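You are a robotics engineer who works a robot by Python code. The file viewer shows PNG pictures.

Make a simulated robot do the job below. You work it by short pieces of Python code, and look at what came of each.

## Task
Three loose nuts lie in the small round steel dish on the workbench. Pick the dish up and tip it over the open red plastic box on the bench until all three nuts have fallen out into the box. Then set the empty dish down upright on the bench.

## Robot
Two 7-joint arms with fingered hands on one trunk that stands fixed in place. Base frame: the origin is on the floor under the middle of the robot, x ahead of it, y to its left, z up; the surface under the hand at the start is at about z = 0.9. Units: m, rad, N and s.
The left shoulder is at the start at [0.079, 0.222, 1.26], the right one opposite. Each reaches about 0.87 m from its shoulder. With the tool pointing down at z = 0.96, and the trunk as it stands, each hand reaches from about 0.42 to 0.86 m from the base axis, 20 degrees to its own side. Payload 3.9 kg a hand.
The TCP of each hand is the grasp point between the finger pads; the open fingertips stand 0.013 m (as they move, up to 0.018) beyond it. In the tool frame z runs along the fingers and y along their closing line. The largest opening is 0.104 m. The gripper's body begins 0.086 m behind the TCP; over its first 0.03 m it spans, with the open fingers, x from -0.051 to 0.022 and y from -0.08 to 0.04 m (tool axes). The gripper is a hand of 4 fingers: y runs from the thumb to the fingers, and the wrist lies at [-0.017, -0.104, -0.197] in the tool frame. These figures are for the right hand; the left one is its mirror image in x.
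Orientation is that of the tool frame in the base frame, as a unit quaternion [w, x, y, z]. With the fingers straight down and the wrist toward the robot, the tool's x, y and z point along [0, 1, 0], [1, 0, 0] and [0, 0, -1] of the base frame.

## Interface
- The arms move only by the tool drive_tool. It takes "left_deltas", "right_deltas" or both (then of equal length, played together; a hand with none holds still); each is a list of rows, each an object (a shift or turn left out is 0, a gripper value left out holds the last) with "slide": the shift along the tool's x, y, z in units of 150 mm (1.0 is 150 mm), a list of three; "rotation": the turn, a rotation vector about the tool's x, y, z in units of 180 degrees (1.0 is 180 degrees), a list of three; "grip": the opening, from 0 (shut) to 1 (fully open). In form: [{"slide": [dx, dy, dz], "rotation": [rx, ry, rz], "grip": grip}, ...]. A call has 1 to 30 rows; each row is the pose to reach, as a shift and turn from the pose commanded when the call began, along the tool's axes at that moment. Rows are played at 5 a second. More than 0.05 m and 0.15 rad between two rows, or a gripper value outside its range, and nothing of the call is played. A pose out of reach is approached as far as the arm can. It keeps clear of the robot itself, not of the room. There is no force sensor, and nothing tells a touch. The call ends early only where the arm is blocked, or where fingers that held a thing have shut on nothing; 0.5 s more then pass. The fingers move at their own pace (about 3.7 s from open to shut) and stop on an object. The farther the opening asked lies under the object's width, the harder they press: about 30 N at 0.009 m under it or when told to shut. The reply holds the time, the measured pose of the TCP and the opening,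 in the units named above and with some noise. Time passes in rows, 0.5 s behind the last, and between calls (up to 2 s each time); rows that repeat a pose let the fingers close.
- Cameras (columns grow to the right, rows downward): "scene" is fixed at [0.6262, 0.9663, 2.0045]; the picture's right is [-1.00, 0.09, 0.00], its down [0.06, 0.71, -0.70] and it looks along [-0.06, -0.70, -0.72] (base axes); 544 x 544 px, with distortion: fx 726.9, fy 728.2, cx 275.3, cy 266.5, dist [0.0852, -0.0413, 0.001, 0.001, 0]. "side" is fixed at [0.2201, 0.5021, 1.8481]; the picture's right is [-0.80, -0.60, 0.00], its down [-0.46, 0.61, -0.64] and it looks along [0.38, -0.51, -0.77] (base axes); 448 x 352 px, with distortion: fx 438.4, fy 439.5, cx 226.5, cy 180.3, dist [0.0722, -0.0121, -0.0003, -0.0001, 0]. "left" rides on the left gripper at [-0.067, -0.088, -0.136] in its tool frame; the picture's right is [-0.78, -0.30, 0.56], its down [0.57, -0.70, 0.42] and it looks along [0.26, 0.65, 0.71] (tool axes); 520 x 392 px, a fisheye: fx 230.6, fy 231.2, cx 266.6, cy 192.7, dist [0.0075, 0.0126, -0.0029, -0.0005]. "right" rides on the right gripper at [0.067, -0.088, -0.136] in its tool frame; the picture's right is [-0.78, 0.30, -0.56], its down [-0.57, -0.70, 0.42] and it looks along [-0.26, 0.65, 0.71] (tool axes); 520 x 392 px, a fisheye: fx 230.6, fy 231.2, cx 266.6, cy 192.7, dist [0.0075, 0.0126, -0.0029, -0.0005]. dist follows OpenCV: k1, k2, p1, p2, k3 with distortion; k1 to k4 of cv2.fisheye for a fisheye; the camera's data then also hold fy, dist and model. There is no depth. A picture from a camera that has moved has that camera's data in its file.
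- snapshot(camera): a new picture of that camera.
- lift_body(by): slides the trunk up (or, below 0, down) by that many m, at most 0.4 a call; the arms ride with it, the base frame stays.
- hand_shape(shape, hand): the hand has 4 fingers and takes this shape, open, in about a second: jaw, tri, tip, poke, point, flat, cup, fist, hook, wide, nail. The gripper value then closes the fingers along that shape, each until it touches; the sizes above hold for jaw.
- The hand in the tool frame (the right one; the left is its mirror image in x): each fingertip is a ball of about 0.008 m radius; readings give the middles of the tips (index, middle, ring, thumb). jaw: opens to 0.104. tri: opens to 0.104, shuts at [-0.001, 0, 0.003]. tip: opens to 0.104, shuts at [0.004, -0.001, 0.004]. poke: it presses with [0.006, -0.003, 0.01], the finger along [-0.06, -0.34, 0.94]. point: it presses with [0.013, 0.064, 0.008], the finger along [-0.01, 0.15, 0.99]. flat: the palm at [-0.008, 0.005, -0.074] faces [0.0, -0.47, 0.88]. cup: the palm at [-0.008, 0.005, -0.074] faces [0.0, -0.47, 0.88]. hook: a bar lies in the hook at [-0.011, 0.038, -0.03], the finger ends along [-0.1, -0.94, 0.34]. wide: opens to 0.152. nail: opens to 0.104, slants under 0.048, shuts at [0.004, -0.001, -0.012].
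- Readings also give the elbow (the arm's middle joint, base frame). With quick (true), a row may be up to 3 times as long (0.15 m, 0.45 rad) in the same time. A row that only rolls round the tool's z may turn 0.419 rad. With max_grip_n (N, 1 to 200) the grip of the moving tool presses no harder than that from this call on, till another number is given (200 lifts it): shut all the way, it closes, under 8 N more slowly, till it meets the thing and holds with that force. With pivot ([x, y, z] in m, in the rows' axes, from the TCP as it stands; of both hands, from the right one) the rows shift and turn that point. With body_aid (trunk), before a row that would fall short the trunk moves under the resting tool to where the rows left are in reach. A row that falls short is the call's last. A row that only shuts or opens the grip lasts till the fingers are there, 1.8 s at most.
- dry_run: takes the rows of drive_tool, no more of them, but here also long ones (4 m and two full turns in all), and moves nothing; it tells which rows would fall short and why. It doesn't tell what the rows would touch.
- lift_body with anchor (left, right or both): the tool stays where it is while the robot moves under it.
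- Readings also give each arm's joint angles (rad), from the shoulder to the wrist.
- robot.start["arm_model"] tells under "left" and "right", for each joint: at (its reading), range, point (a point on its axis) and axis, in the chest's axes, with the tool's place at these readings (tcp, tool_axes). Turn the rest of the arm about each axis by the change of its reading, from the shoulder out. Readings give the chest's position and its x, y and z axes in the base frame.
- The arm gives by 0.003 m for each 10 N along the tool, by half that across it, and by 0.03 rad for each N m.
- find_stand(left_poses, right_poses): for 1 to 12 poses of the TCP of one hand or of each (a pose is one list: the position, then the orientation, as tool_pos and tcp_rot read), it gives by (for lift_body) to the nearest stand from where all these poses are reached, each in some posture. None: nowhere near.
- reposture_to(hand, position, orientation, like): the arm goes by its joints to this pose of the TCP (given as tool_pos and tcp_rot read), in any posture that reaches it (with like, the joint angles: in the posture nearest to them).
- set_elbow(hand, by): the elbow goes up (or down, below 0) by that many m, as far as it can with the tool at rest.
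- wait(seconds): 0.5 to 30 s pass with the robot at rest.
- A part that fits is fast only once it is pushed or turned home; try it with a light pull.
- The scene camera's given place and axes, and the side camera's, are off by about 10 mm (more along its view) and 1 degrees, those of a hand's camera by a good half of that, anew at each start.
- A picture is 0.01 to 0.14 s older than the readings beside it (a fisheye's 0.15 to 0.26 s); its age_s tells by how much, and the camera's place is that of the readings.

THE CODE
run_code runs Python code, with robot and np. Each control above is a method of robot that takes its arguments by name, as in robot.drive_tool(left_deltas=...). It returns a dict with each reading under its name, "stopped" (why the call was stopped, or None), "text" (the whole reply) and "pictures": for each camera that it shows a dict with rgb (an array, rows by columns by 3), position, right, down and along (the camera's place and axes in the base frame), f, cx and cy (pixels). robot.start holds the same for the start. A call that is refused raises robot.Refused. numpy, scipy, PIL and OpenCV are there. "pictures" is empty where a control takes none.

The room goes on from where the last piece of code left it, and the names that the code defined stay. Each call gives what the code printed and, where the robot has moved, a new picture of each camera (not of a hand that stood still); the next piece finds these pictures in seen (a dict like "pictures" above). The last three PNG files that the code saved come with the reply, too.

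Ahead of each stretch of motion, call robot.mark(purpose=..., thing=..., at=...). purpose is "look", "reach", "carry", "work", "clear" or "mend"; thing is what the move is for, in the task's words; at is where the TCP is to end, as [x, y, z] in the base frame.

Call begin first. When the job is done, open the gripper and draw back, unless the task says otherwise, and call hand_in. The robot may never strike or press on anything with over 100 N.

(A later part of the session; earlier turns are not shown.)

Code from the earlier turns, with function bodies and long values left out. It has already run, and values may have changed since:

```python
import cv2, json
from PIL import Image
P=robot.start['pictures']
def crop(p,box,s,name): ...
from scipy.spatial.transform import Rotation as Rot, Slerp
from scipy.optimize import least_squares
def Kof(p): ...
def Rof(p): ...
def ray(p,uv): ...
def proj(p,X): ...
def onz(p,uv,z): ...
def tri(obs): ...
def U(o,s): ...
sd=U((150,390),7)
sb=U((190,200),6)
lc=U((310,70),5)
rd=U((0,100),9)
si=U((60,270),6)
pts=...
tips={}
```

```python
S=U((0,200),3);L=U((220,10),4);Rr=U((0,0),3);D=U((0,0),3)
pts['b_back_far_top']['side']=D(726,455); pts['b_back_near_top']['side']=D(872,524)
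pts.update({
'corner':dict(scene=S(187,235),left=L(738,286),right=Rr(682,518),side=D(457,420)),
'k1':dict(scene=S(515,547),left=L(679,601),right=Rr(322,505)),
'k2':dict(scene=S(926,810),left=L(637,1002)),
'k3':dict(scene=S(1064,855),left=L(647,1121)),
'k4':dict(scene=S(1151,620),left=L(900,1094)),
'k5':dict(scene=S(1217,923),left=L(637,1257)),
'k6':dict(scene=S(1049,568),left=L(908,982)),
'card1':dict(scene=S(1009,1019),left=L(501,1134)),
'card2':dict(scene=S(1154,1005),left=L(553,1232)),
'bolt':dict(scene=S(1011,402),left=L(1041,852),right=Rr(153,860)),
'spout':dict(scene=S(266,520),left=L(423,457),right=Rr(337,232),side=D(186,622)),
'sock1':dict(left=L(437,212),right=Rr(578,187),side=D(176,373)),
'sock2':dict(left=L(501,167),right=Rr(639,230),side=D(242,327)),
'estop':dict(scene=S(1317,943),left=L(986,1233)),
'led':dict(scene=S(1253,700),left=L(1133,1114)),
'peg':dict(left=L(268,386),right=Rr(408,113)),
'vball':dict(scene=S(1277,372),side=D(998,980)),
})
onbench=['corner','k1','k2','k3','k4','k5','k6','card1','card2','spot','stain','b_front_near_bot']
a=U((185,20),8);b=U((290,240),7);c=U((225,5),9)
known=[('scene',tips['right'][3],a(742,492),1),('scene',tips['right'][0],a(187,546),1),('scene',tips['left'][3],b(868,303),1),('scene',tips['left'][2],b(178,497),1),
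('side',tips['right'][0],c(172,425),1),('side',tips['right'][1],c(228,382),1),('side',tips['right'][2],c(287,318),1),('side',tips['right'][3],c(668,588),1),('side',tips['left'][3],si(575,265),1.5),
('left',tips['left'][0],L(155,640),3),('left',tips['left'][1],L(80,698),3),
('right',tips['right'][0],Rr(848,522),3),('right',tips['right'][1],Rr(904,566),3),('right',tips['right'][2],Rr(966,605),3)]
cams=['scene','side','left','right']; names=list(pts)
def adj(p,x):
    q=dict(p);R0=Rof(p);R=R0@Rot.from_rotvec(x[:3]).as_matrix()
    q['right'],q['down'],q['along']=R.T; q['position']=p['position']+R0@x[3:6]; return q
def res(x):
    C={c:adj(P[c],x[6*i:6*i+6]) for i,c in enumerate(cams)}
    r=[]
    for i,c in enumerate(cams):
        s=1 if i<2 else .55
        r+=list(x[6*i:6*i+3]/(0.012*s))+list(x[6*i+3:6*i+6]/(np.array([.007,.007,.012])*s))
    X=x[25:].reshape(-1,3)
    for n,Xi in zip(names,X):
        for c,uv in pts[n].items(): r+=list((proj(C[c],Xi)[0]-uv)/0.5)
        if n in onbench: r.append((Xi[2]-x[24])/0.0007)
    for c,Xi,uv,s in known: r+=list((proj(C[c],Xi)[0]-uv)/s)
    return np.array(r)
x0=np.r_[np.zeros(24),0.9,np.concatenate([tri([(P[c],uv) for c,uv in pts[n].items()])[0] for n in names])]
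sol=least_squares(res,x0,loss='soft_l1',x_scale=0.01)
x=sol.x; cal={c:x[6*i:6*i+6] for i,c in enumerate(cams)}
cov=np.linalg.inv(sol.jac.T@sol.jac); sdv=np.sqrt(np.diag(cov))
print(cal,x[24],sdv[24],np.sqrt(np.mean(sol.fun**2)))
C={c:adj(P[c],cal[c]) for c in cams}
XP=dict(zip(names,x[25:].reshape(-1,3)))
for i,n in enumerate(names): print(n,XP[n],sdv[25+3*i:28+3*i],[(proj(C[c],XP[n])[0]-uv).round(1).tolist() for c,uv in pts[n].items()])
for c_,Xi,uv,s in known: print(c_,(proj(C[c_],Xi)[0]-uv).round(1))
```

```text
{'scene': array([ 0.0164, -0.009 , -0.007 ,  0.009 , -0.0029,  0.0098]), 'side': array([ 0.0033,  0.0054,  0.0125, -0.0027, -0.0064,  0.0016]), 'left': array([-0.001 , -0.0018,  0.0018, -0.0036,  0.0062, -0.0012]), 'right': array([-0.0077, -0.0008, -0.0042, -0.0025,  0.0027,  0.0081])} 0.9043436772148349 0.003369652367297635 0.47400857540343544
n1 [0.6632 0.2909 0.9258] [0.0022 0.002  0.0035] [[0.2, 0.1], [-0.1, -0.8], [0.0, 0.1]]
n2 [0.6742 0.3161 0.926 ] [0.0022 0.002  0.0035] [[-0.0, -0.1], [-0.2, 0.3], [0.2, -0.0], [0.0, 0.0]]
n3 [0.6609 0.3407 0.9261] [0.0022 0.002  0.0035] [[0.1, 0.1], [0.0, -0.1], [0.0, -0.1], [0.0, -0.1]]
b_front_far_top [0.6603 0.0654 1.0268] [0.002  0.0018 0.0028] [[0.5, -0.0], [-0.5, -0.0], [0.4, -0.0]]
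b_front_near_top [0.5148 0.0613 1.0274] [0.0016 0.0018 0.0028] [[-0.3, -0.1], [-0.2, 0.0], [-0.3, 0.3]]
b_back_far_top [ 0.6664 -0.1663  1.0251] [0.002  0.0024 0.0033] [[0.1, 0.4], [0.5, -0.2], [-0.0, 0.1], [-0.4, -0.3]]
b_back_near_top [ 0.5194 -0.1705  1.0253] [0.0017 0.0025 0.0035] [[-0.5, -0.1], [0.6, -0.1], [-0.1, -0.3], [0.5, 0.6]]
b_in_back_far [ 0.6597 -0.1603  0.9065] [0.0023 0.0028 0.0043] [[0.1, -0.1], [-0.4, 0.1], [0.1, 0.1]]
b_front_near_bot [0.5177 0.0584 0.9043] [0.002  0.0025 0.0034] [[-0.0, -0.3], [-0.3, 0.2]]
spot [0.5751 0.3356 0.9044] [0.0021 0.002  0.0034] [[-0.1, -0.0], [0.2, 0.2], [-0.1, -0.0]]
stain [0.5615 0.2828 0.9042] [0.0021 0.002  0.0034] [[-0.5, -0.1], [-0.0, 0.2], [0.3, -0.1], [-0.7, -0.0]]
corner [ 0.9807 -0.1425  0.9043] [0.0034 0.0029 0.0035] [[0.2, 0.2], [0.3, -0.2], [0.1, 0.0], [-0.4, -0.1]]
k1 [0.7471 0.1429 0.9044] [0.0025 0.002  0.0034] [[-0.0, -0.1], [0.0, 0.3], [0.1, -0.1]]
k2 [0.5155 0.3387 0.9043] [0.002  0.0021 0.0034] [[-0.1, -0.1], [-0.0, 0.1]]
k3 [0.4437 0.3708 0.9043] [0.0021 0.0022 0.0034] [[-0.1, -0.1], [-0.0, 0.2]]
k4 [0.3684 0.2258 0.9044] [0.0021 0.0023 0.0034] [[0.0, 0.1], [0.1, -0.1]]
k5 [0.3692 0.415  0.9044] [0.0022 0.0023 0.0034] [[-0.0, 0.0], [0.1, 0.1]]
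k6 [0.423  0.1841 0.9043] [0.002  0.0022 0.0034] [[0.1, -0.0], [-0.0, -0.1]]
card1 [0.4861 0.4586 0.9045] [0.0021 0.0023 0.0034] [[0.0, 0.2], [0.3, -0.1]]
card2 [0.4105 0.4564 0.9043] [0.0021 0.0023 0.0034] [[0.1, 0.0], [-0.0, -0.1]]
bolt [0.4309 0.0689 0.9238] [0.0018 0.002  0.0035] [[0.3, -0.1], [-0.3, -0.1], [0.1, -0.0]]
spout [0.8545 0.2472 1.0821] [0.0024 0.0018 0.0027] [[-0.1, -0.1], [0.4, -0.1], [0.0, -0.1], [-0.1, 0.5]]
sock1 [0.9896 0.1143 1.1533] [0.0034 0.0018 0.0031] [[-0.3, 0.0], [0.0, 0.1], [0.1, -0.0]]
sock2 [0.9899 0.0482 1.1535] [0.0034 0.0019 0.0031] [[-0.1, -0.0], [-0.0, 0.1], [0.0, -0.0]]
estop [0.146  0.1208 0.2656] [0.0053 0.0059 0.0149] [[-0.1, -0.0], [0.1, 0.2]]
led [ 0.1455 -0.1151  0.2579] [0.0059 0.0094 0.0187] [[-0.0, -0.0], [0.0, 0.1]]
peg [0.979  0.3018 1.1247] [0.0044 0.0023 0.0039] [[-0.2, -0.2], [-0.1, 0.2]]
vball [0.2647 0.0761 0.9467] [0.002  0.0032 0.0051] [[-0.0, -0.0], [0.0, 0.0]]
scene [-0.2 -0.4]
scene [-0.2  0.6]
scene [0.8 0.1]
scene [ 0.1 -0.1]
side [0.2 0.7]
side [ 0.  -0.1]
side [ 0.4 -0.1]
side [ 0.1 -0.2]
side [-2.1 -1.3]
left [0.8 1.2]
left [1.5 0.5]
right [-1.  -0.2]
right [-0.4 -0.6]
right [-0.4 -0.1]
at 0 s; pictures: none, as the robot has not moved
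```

```python
rim={'scene':[sd(*t) for t in [(165,420),(178,365),(222,297),(290,228),(400,170),(480,158),(580,168),(680,215),(760,300),(795,440),(775,530),(730,605),(660,662),(540,714),(450,722),(385,714),(270,665),(200,590),(170,510)]],
'right':[rd(*t) for t in [(412,192),(490,200),(585,268),(608,370),(580,470),(520,545),(440,600),(345,632),(280,628),(175,570),(148,470),(160,385),(210,298),(280,230),(350,198)]],
'side':[si(*t) for t in [(160,160),(125,230),(117,280),(130,345),(170,400),(230,432),(285,443),(325,441),(385,424),(445,389),(505,322)]],
'left':[lc(*t) for t in [(245,574),(275,577),(320,598),(355,645),(364,690),(350,752),(325,787),(275,817),(220,823),(165,805),(120,762),(107,710),(118,662),(140,625),(180,590)]]}
flo={'scene':[sd(*t) for t in [(222,500),(232,440),(265,375),(315,326),(380,285),(450,262),(545,262),(608,280),(685,332),(725,380),(745,425)]],
'right':[rd(*t) for t in [(425,278),(360,292),(280,342),(213,440),(203,500),(225,570),(500,292),(565,345),(588,410)]],
'side':[si(*t) for t in [(240,160),(200,203),(172,260),(168,310),(185,370),(220,415)]],
'left':[lc(*t) for t in [(240,612),(195,632),(155,670),(140,720),(150,770),(290,615),(335,650),(355,700)]]}
def fitc(obs,z0,Cs=None):
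    Cs=Cs or C
    def f(v):
        return np.concatenate([np.linalg.norm(onz(Cs[c],uv,v[2])[:,:2]-v[:2],axis=1)-v[3] for c,uv in obs.items()])
    s=least_squares(f,[.66,.32,z0,.08]); return s.x,np.std(s.fun)
print(fitc(rim,.95));print(fitc(flo,.91))
print(tri([(C['scene'],sb(186,733)),(C['left'],lc(598,424))]),tri([(C['scene'],sb(590,712)),(C['left'],lc(757,585))]))
print('spray',tri([(C['scene'],S(130,760)),(C['left'],L(140,535)),(C['right'],Rr(237,52))]), onz(C['left'],[L(335,712),L(423,660)],.904))
print('sponge',onz(C['left'],[L(686,1066),L(792,962),L(858,1028),L(748,1137)],.934))
print('vise',tri([(C['scene'],S(1128,291)),(C['side'],D(884,849))]))
print('duck',onz(C['left'],[L(295,980)],.92))
```

```text
(array([0.662 , 0.3158, 0.9441, 0.0737]), np.float64(0.0009307210470970693))
(array([0.6623, 0.3156, 0.9158, 0.0632]), np.float64(0.0005563854337931633))
(array([0.6499, 0.0625, 0.9678]), [[0.8, 1.1], [0.0, -1.0]]) (array([0.5244, 0.0633, 0.9691]), [[0.5, 0.4], [-0.0, -0.5]])
spray (array([0.8765, 0.4334, 1.162 ]), [[0.6, 0.5], [0.2, -0.0], [0.3, -0.3]]) [[0.859  0.4225 0.904 ]
 [0.849  0.3354 0.904 ]]
sponge [[0.4575 0.3314 0.934 ]
 [0.4741 0.2431 0.934 ]
 [0.4166 0.2313 0.934 ]
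 [0.3994 0.3202 0.934 ]]
vise (array([0.3659, 0.077 , 1.0286]), [[0.9, 0.9], [-0.2, -1.1]])
duck [[0.6601 0.5453 0.92  ]]
at 0 s; pictures: none, as the robot has not moved
```

```python
def q2R(q): return Rot.from_quat([*q[1:],q[0]])
def R2q(R): q=R.as_quat(); return [q[3],*q[:3]]
dg=np.radians
DC=np.array([0.662,0.3157,0.9441]); RR=0.074; ZB=0.9043
def grasp(alpha,lean,DC=DC,zt=-0.0115):
    h=np.array([np.cos(alpha),np.sin(alpha),0]);up=np.array([0,0,1.])
    z=np.sin(lean)*h-np.cos(lean)*up; y=np.cos(lean)*h+np.sin(lean)*up; xx=np.cross(y,z)
    R=Rot.from_matrix(np.c_[xx,y,z])
    zm=zt-0.0035*np.cos(lean); rw=0.0735+zm*0.33
    mid=DC-rw*h+zm*up-0.007*xx
    return mid-0.0035*z,R
def rows_from(poses,base,grips=None):
    p0,R0=base; out=[]
    for i,(p,R) in enumerate(poses):
        r={'slide':(R0.inv().apply(p-p0)/0.15).tolist(),'rotation':((R0.inv()*R).as_rotvec()/np.pi).tolist()}
        if grips is not None: r['grip']=float(grips[i])
        out.append(r)
    return out
cmd=(np.array([0.4709,0.3832,1.389]),q2R([0,0.70711,0.70711,0]))
AM=robot.start['arm_model']['left']; CH=np.array(robot.start['chest position'])
def fk(q,ch=CH):
    R=np.eye(3);t=np.zeros(3);ps=[]
    for i in range(7):
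        p=np.array(AM['point'][i]);a=np.array(AM['axis'][i]);ps.append(R@p+t+ch)
        Ri=Rot.from_rotvec(a/np.linalg.norm(a)*(q[i]-AM['at'][i])).as_matrix()
        t=t+R@(p-Ri@p);R=R@Ri
    return R@np.array(AM['tcp'])+t+ch,Rot.from_matrix(R@np.array(AM['tool_axes']).T),np.array(ps)
lo,hi=np.array(AM['range']).T
def ik(pose,q0):
    def f(q):
        p,R,_=fk(q); return np.r_[(p-pose[0])*10,(R*pose[1].inv()).as_rotvec()*3,(q-q0)*0.05]
    s=least_squares(f,np.clip(q0,lo+.021,hi-.021),bounds=(lo+.02,hi-.02)); return s.x,np.linalg.norm(s.fun[:6])
alpha=dg(-15);lean=dg(27)
G=grasp(alpha,lean); print(G[0],R2q(G[1]))
# dish in tool frame
dc_t=G[1].inv().apply(DC-G[0]); n_t=G[1].inv().apply([0,0,1.])
ax_t=np.array([0,0.602,0.7985])
def pourpose(rho,head,lip,dc_t=dc_t,n_t=n_t):
    R=Rot.from_rotvec([0,0,head-alpha])*G[1]*Rot.from_rotvec(ax_t*rho)
    n=R.apply(n_t); d=np.array([0,0,-1.])+n[2]*n; d/=np.linalg.norm(d)
    return (np.array(lip)-RR*d-R.apply(dc_t),R),np.degrees(np.arccos(n[2])),np.degrees(np.arctan2(n[1],n[0]))
pre=(G[0]+0.07*np.array([-np.sin(dg(18))*np.cos(alpha),-np.sin(dg(18))*np.sin(alpha),np.cos(dg(18))]),G[1])
way=[pre,G,(G[0]+[0,0,.08],G[1]),(np.array([0.53,0.03,1.10]),G[1])]
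for rho in [45,75,100,120,135,150]:
    ps,t,u=pourpose(dg(rho),dg(-20),[0.605,-0.04,1.03]); way.append(ps); print(rho,ps[0],t,u,'cam',ps[0]+ps[1].apply([-0.067,-0.088,-0.136]))
q=np.array(robot.start['left_joint angles']);prev=cmd
for w in way:
    sl=Slerp([0,1],Rot.concatenate([prev[1],w[1]]))
    for s in np.linspace(0,1,6)[1:]: q,e=ik((prev[0]+(w[0]-prev[0])*s,sl(s)),q)
    ps=fk(q)[2];print(q.round(2),round(e,3),'elbow',ps[3],'wrist',ps[5],ps[6]);prev=w
r=robot.dry_run(left_deltas=rows_from(way,cmd));print(r['text'])
```

```text
[0.5923 0.3271 0.9326] [np.float64(0.18520465919058535), np.float64(0.7714329243462191), np.float64(0.5919413022663856), np.float64(0.14211253329638174)]
45 [0.5786 0.0544 1.0727] 40.24068156683083 -120.28689553086726 cam [0.407  0.0577 1.1083]
75 [0.5802 0.0393 1.1076] 66.35215146346543 -128.5835350971975 cam [0.4086 0.0714 1.1229]
100 [0.5731 0.0196 1.1296] 87.03794567447628 -137.57300870808757 cam [0.4087 0.0797 1.1393]
120 [0.5621 0.004  1.1408] 102.24085251720975 -147.1959490066716 cam [0.4073 0.0852 1.1542]
135 [ 0.5517 -0.0049  1.1456] 112.29441145279957 -156.60986270175277 cam [0.4057 0.0899 1.1665]
150 [ 0.5414 -0.0094  1.1481] 120.51560844792981 -168.5535598679328 cam [0.4049 0.0959 1.1797]
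[-0.17  0.91 -0.03  2.12  0.69 -0.63  0.23] 0.001 elbow [0.0565 0.4506 1.0779] wrist [0.3997 0.3961 1.127 ] [0.4475 0.3833 1.1029]
[-0.1   0.8  -0.16  1.94  0.62 -0.52  0.16] 0.0 elbow [0.0721 0.4284 1.0525] wrist [0.4206 0.3905 1.0604] [0.4684 0.3777 1.0362]
[-0.07  0.9  -0.06  2.08  0.69 -0.67  0.25] 0.0 elbow [0.0806 0.4496 1.0764] wrist [0.4206 0.3905 1.1404] [0.4684 0.3777 1.1162]
[ 0.35  0.41 -0.69  2.31 -0.12 -1.38  0.71] 0.001 elbow [0.1985 0.3114 1.0102] wrist [0.3583 0.0934 1.2278] [0.4061 0.0806 1.2036]
[ 0.53  0.72 -0.81  2.21  0.06 -1.14  0.16] 0.0 elbow [0.2366 0.3817 1.0744] wrist [0.4036 0.1044 1.202 ] [0.4501 0.0875 1.1778]
[ 0.75  0.79 -0.96  2.23  0.11 -1.21 -0.17] 0.0 elbow [0.2776 0.3861 1.1219] wrist [0.3949 0.0754 1.2267] [0.4414 0.0585 1.2025]
[ 0.91  0.82 -1.11  2.25  0.13 -1.26 -0.46] 0.0 elbow [0.303  0.3812 1.1568] wrist [0.3789 0.0505 1.2354] [0.4255 0.0336 1.2112]
[ 1.02  0.84 -1.23  2.28  0.13 -1.3  -0.69] 0.0 elbow [0.3171 0.377  1.1818] wrist [0.3619 0.0356 1.2345] [0.4085 0.0187 1.2104]
[ 1.1   0.86 -1.32  2.31  0.12 -1.32 -0.86] 0.0 elbow [0.3236 0.3762 1.1995] wrist [0.3482 0.0301 1.2304] [0.3947 0.0133 1.2063]
[ 1.16  0.89 -1.4   2.35  0.11 -1.32 -1.04] 0.0 elbow [0.326  0.3793 1.2173] wrist [0.3357 0.0313 1.2248] [0.3823 0.0145 1.2006]
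every row is in reach
left fingertips at the last pose, as now bent (base frame): [[0.55, -0.027, 1.09], [0.549, -0.048, 1.1], [0.543, -0.069, 1.11], [0.537, 0.017, 1.201]]
at 0 s; pictures: scene, side
```

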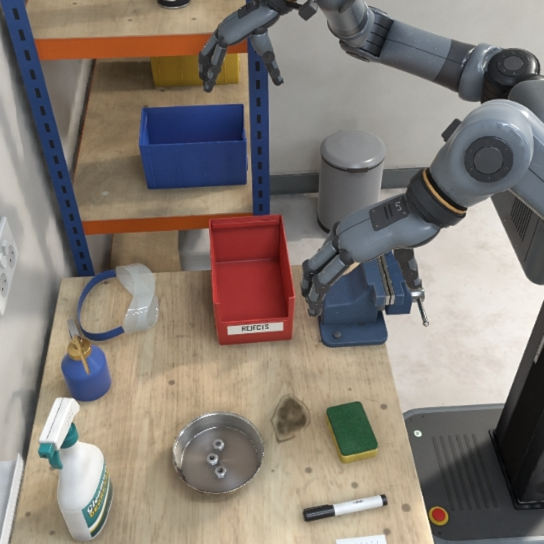

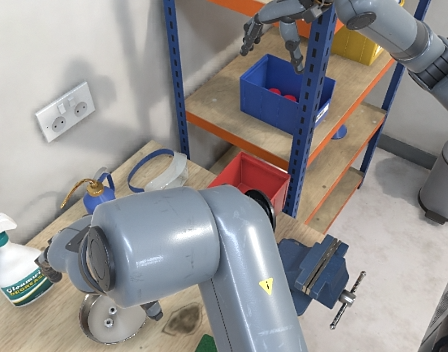

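```python
def ease(n): 
    t=np.arange(1,n+1)/n; return t*t*(3-2*t)
def line(a,b,n):
    sl=Slerp([0,1],Rot.concatenate([a[1],b[1]])); return [(a[0]+(b[0]-a[0])*s,sl(s)) for s in ease(n)]
def steps(poses,base):
    al=[base]+poses
    return max(np.linalg.norm(b[0]-a[0]) for a,b in zip(al,al[1:])),max((a[1].inv()*b[1]).magnitude() for a,b in zip(al,al[1:]))
def show(r): print('stopped',r['stopped']); print('\n'.join(l for l in r['text'].split('\n') if not l.startswith('right_')))
def go(poses,grips=None,**kw):
    global cmd,last
    last=robot.drive_tool(left_deltas=rows_from(poses,cmd,grips),**kw)
    if last['stopped'] is None: cmd=poses[-1]
    else: cmd=(np.array(last['left_tool_pos']),q2R(last['left_tcp_rot']))
    show(last); print('aim',poses[-1][0],np.round(R2q(poses[-1][1]),3)); return last
appr=np.array([-np.sin(dg(18))*np.cos(alpha),-np.sin(dg(18))*np.sin(alpha),np.cos(dg(18))])
pre=(G[0]+0.055*appr,G[1])
ps=line(cmd,pre,16);print(steps(ps,cmd))
robot.mark(purpose='reach',thing='small round steel dish',at=G[0].tolist())
r=go(ps,np.maximum(0.27,1-np.arange(1,17)/16))
```

```text
(np.float64(0.039234919387203866), 0.050164967566989224)
stopped None
time_s: 3.6
left_tool_pos: [0.576, 0.3309, 0.9844]
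left_tcp_rot: [0.184, 0.771, 0.592, 0.144]
left_gripper_width: 0.0279
left_shape: jaw
left_fingertips: [[-0.009, 0.0211, 0.0038], [0.0111, 0.0223, 0.0043], [0.0312, 0.0222, 0.0], [-0.0002, -0.0212, 0.0041]]
left_joint angles: [-0.152, 0.869, -0.059, 2.086, 0.661, -0.616, 0.211]
left_elbow: [0.0603, 0.4434, 1.0687]
left joints allow a turn about the tool's z of: [0.349, -2.618]
trunk travel left (down, up): [-0.711, 0.229]
chest position: [0.0004, -0.0001, 1.2582]
chest axes: [[1.0, 0.0, 0.0], [0.0, 1.0, -0.0001], [0.0, 0.0001, 1.0]]
aim [0.5759 0.3315 0.9849] [0.185 0.771 0.592 0.142]
at 4 s; pictures: scene, left, side
```

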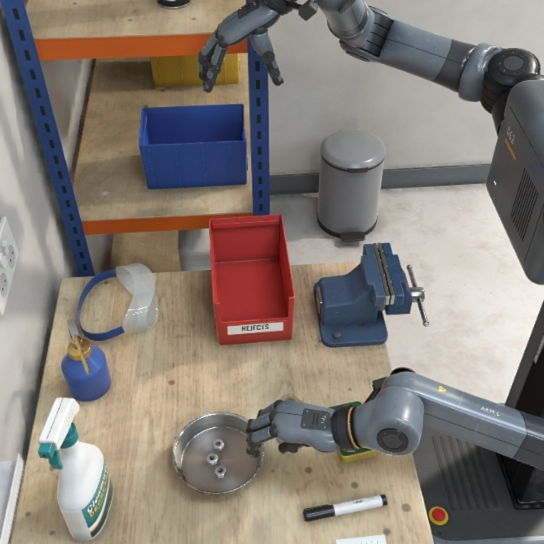

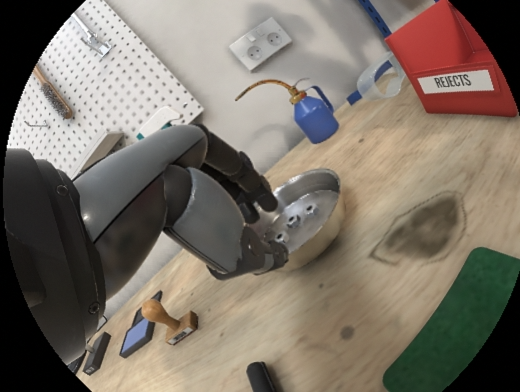

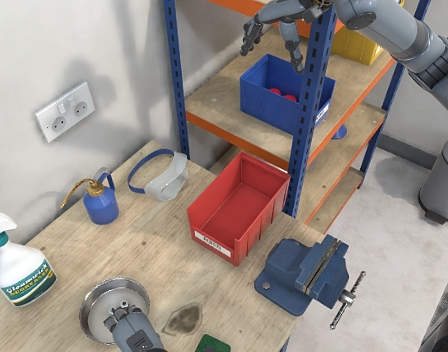

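```python
P1=dict(seen); r1=last
def overlay(p,box,s,name,sets):
    im=np.array(Image.fromarray(p['rgb'].astype(np.uint8)).crop(box).resize(((box[2]-box[0])*s,(box[3]-box[1])*s),Image.BICUBIC))
    for X,col in sets:
        for u,v in proj(p,X): cv2.circle(im,(int(round((u-box[0]+.5)*s-.5)),int(round((v-box[1]+.5)*s-.5))),2,col,-1)
    Image.fromarray(im).save(name)
def circ(c,r,n=48): 
    t=np.linspace(0,2*np.pi,n,endpoint=False); return np.c_[r*np.cos(t),r*np.sin(t),0*t]+c
def tipsof(r): return q2R(r['left_tcp_rot']).apply(r['left_fingertips'])+r['left_tool_pos']
sets=[(circ(DC,.0737),(255,0,0)),(circ([.6623,.3156,.9158],.0632),(0,255,0)),(np.array(list(XP.values())),(0,0,255)),(tipsof(last),(255,255,0))]
overlay(adj(P1['left'],cal['left']),(230,150,360,290),8,'a.png',sets)
overlay(adj(P1['left'],cal['left']),(180,0,520,392),3,'b.png',sets[2:])
overlay(adj(P1['scene'],cal['scene']),(160,380,340,510),7,'c.png',sets)
```

```text
at 4 s; pictures: a.png, b.png, c.png
```

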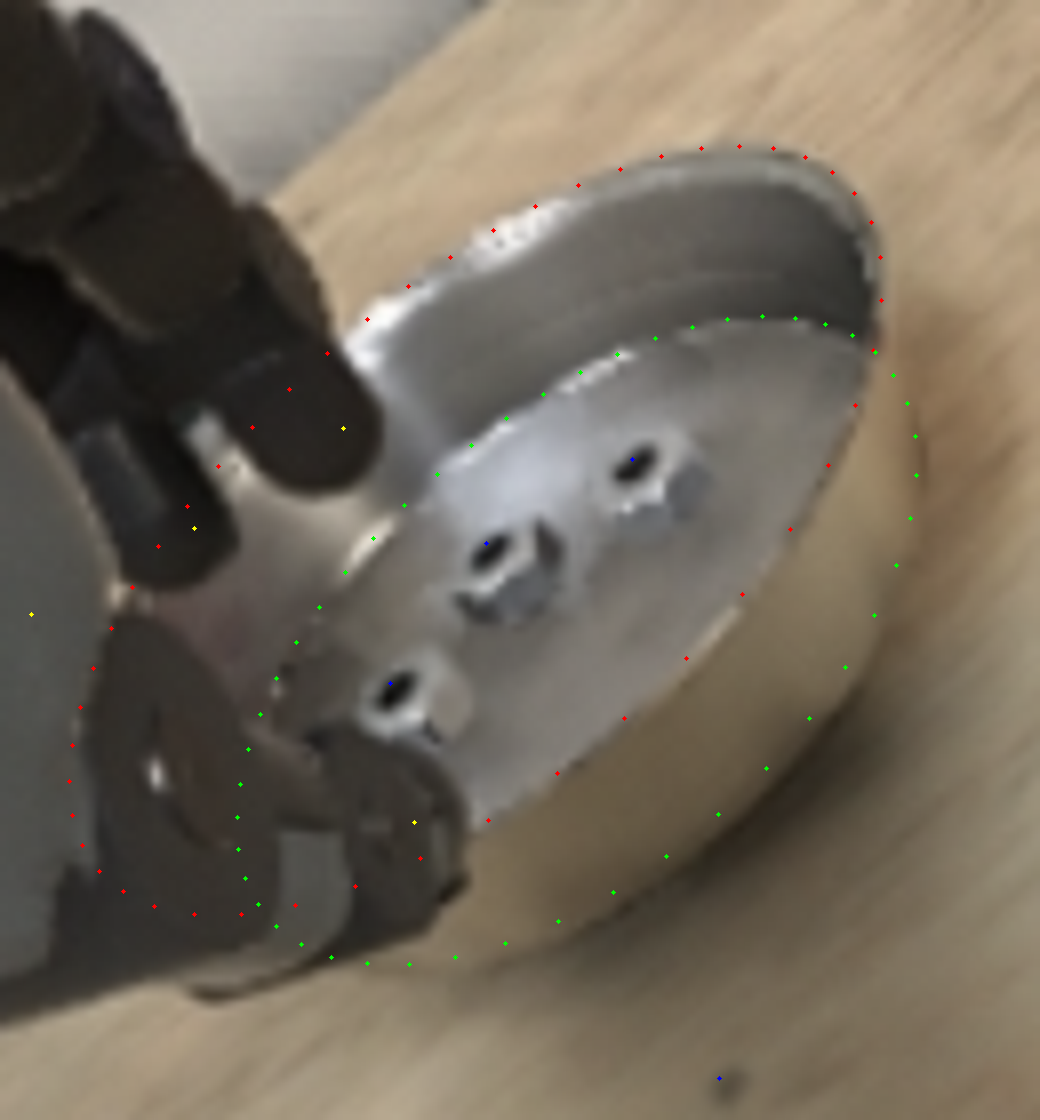

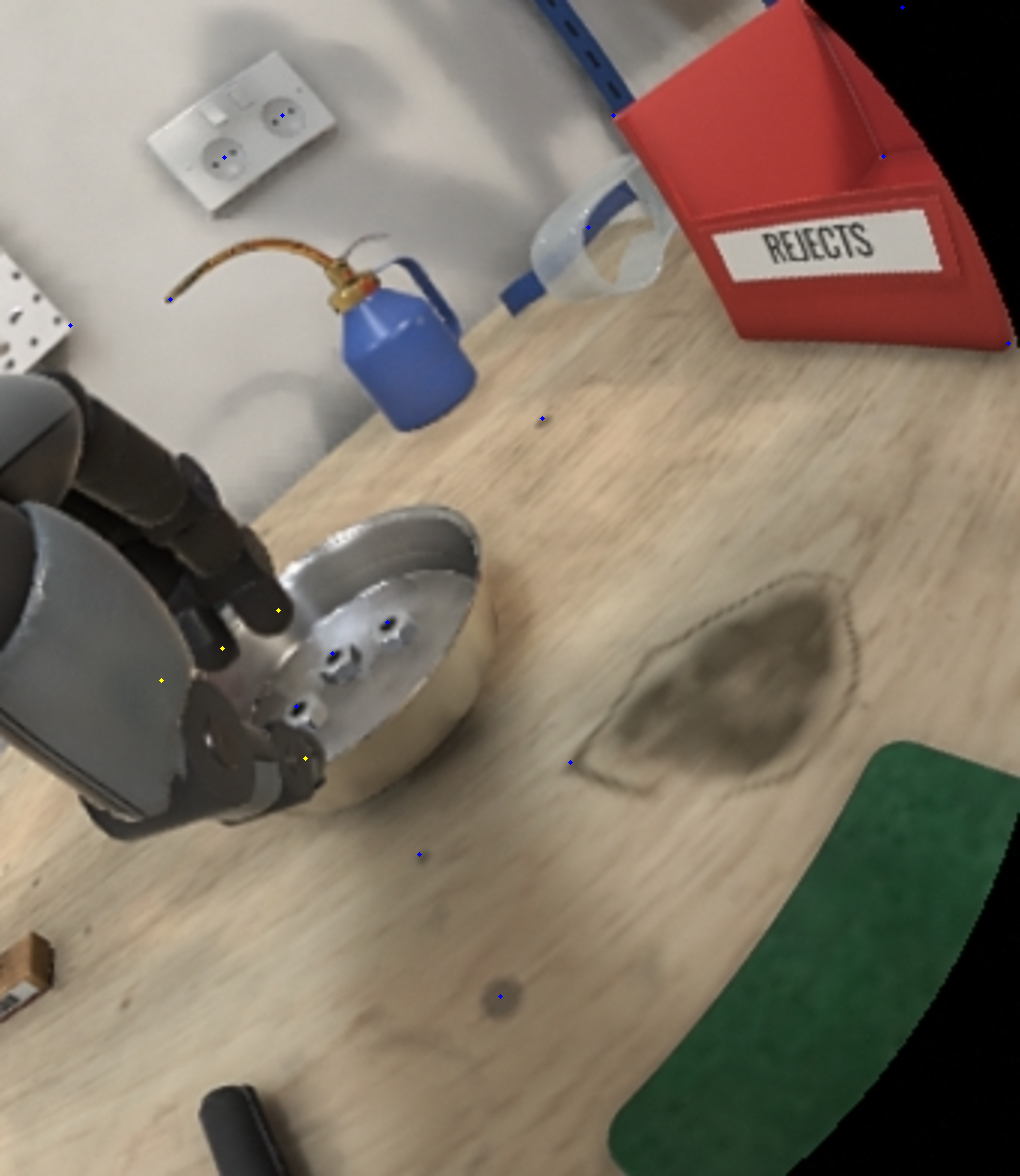

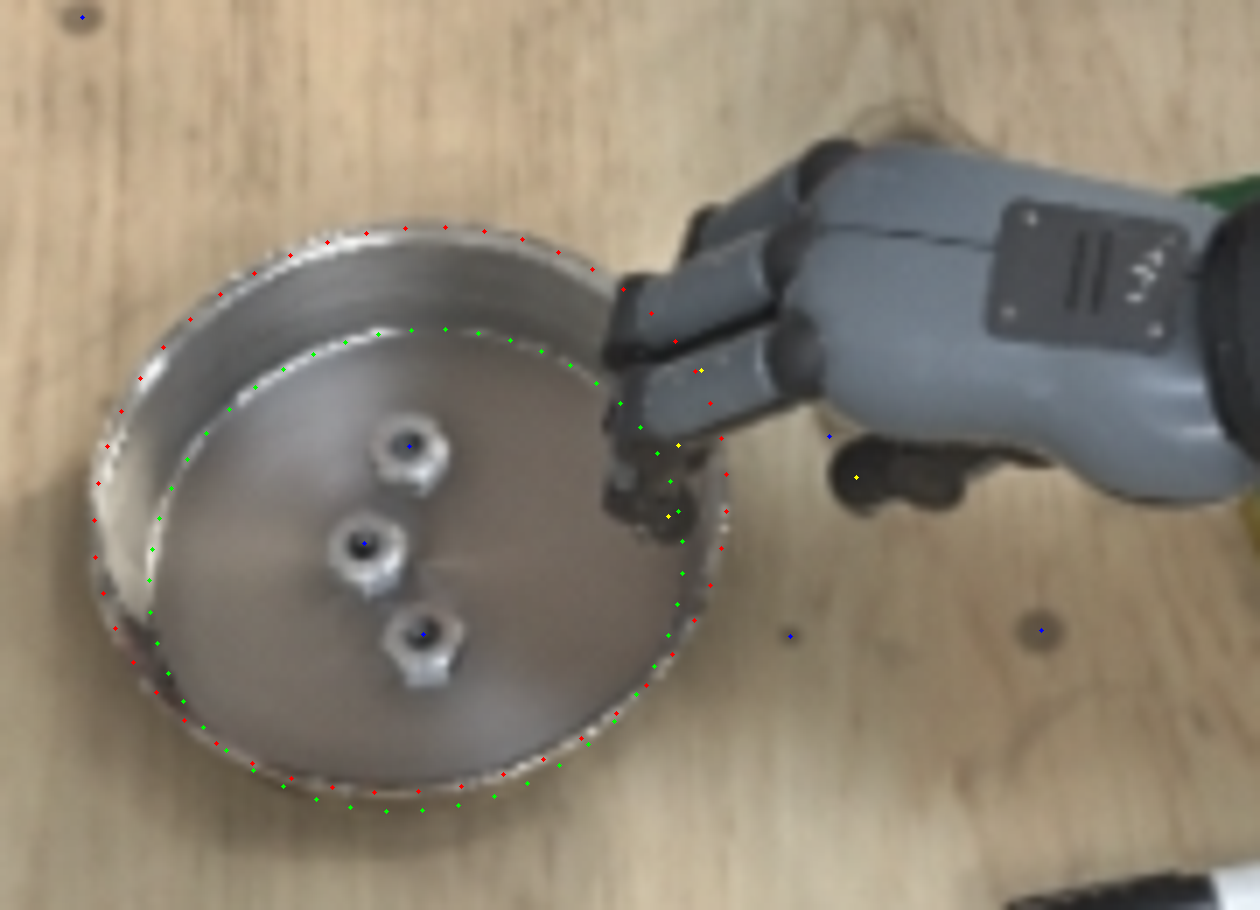

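```python
robot.mark(purpose='reach',thing='small round steel dish',at=G[0].tolist())
ps=line(cmd,G,6)
r=go(ps+[G],[0.27]*6+[0.0])
P2=None
```

```text
stopped None
time_s: 7.6
left_tool_pos: [0.5906, 0.3259, 0.9329]
left_tcp_rot: [0.184, 0.771, 0.592, 0.143]
left_gripper_width: 0.0014
left_shape: jaw
left_fingertips: [[-0.0087, 0.0088, 0.003], [0.0108, 0.0062, 0.0041], [0.0297, 0.014, 0.0003], [0.0006, -0.005, 0.0005]]
left_joint angles: [-0.101, 0.794, -0.155, 1.946, 0.613, -0.527, 0.159]
left_elbow: [0.0735, 0.4289, 1.0477]
left joints allow a turn about the tool's z of: [0.349, -1.396]
trunk travel left (down, up): [-0.711, 0.229]
chest position: [0.0009, -0.0002, 1.2582]
chest axes: [[1.0, 0.0, -0.0005], [0.0, 1.0, 0.0], [0.0005, 0.0, 1.0]]
aim [0.5923 0.3271 0.9326] [0.185 0.771 0.592 0.142]
at 8 s; pictures: scene, left, side
```

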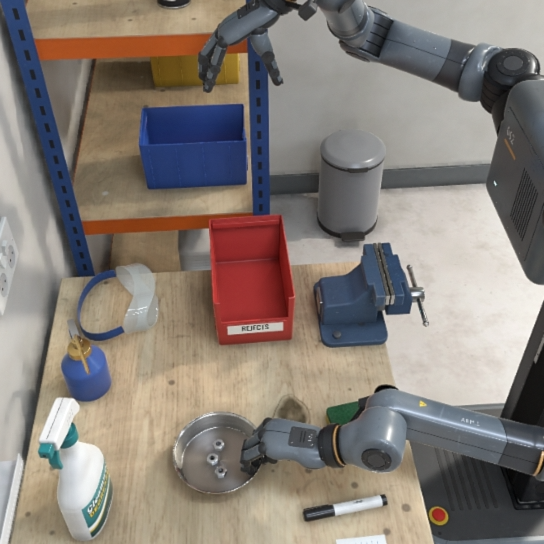

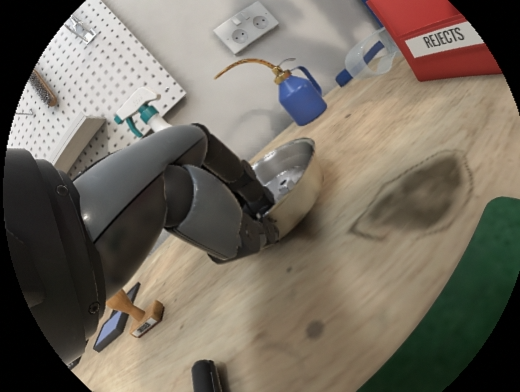

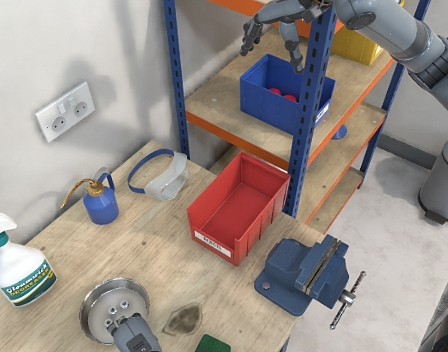

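```python
P2=dict(seen); r2=last
sets=[(circ(DC,.0737),(255,0,0)),(circ([.6623,.3156,.9158],.0632),(0,255,0)),(np.array(list(XP.values())),(0,0,255)),(tipsof(last),(255,255,0))]
overlay(adj(P2['left'],cal['left']),(200,120,340,280),7,'a.png',sets)
overlay(adj(P2['scene'],cal['scene']),(160,380,340,510),7,'c.png',sets)
```

```text
at 8 s; pictures: a.png, c.png
```

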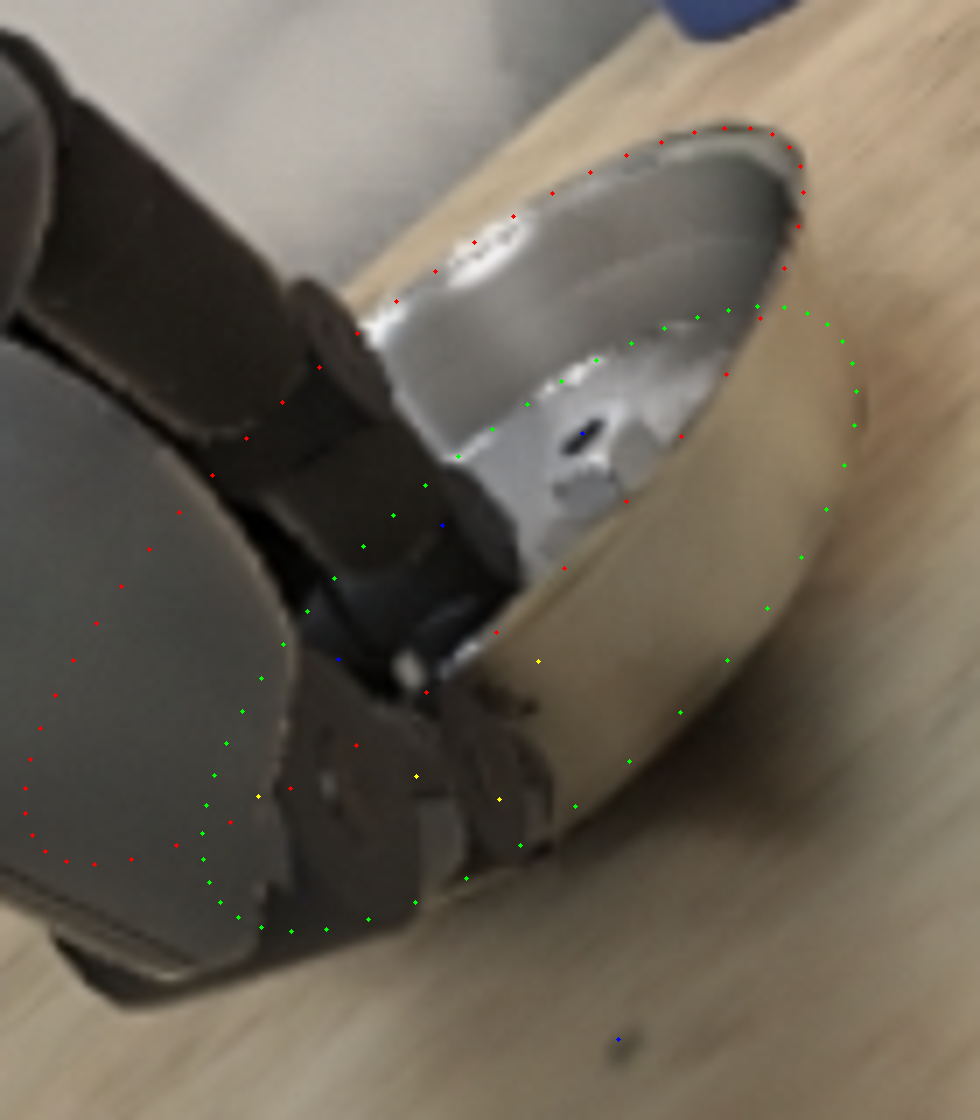

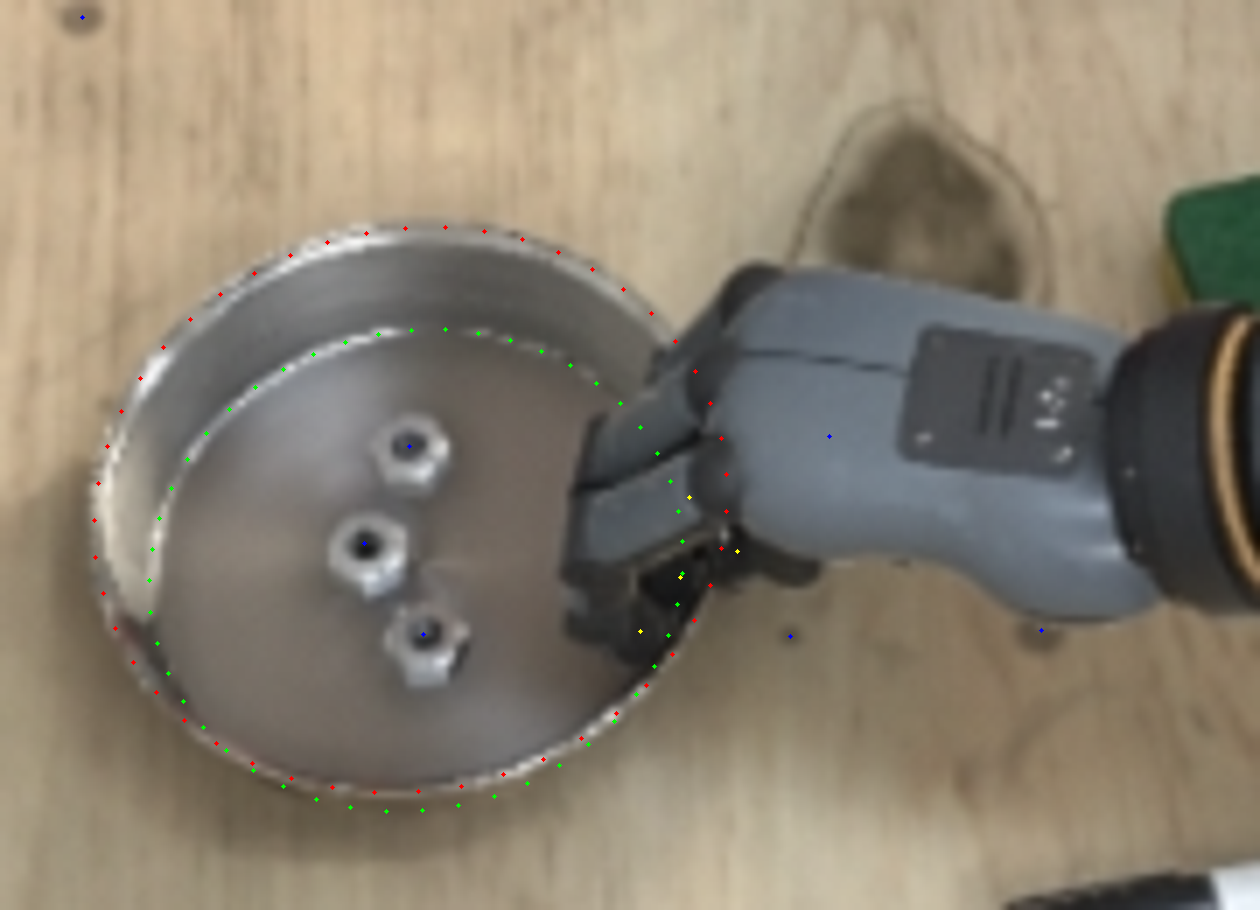

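```python
up1=(G[0]+[-0.002,-0.003,0.06],G[1])
robot.mark(purpose='carry',thing='small round steel dish',at=up1[0].tolist())
r=go(line(cmd,up1,7))
```

```text
stopped None
time_s: 9.3
left_tool_pos: [0.5896, 0.3232, 0.9928]
left_tcp_rot: [0.181, 0.772, 0.593, 0.141]
left_gripper_width: 0.0012
left_shape: jaw
left_fingertips: [[-0.0086, 0.0114, 0.0039], [0.0109, 0.009, 0.004], [0.0301, 0.0123, -0.0013], [0.0005, -0.0032, 0.001]]
left_joint angles: [-0.091, 0.866, -0.082, 2.068, 0.651, -0.654, 0.232]
left_elbow: [0.0767, 0.4442, 1.0657]
left joints allow a turn about the tool's z of: [3.665, -2.793]
trunk travel left (down, up): [-0.711, 0.229]
chest position: [0.001, 0.0001, 1.2582]
chest axes: [[1.0, 0.0001, -0.0006], [-0.0001, 1.0, -0.0003], [0.0006, 0.0003, 1.0]]
aim [0.5903 0.3241 0.9926] [0.185 0.771 0.592 0.142]
at 9 s; pictures: scene, left, side
```

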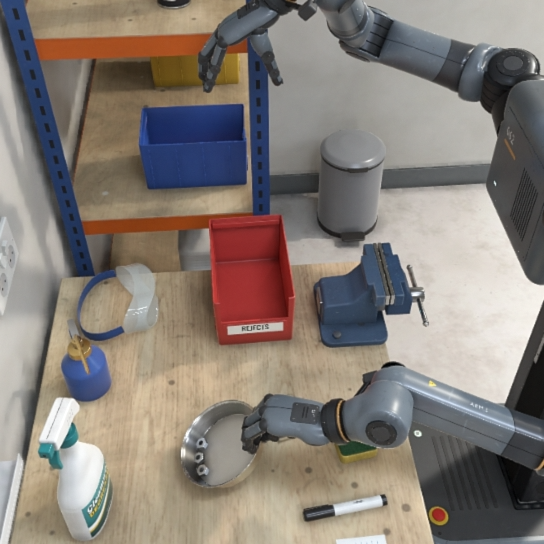

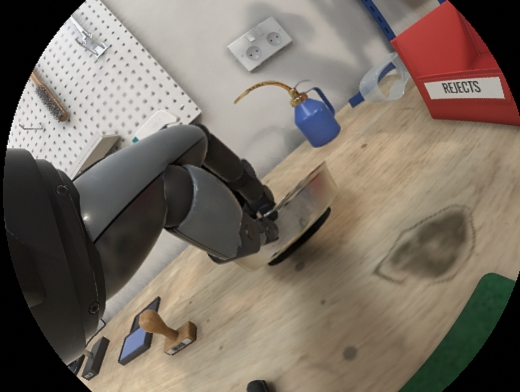

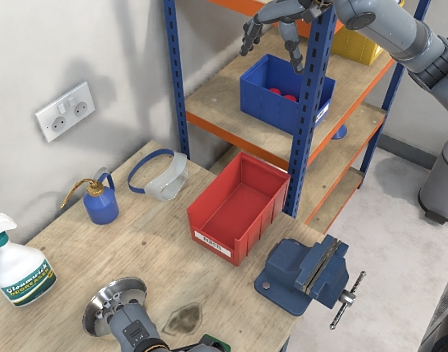

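```python
P3=dict(seen); r3=last
sets=[(tipsof(last),(255,255,0))]
overlay(adj(P3['left'],cal['left']),(210,140,360,290),7,'a.png',sets)
overlay(adj(P3['scene'],cal['scene']),(165,380,305,505),8,'b.png',sets)
overlay(adj(P3['side'],cal['side']),(65,262,175,352),9,'c.png',sets)
```

```text
at 9 s; pictures: a.png, b.png, c.png
```

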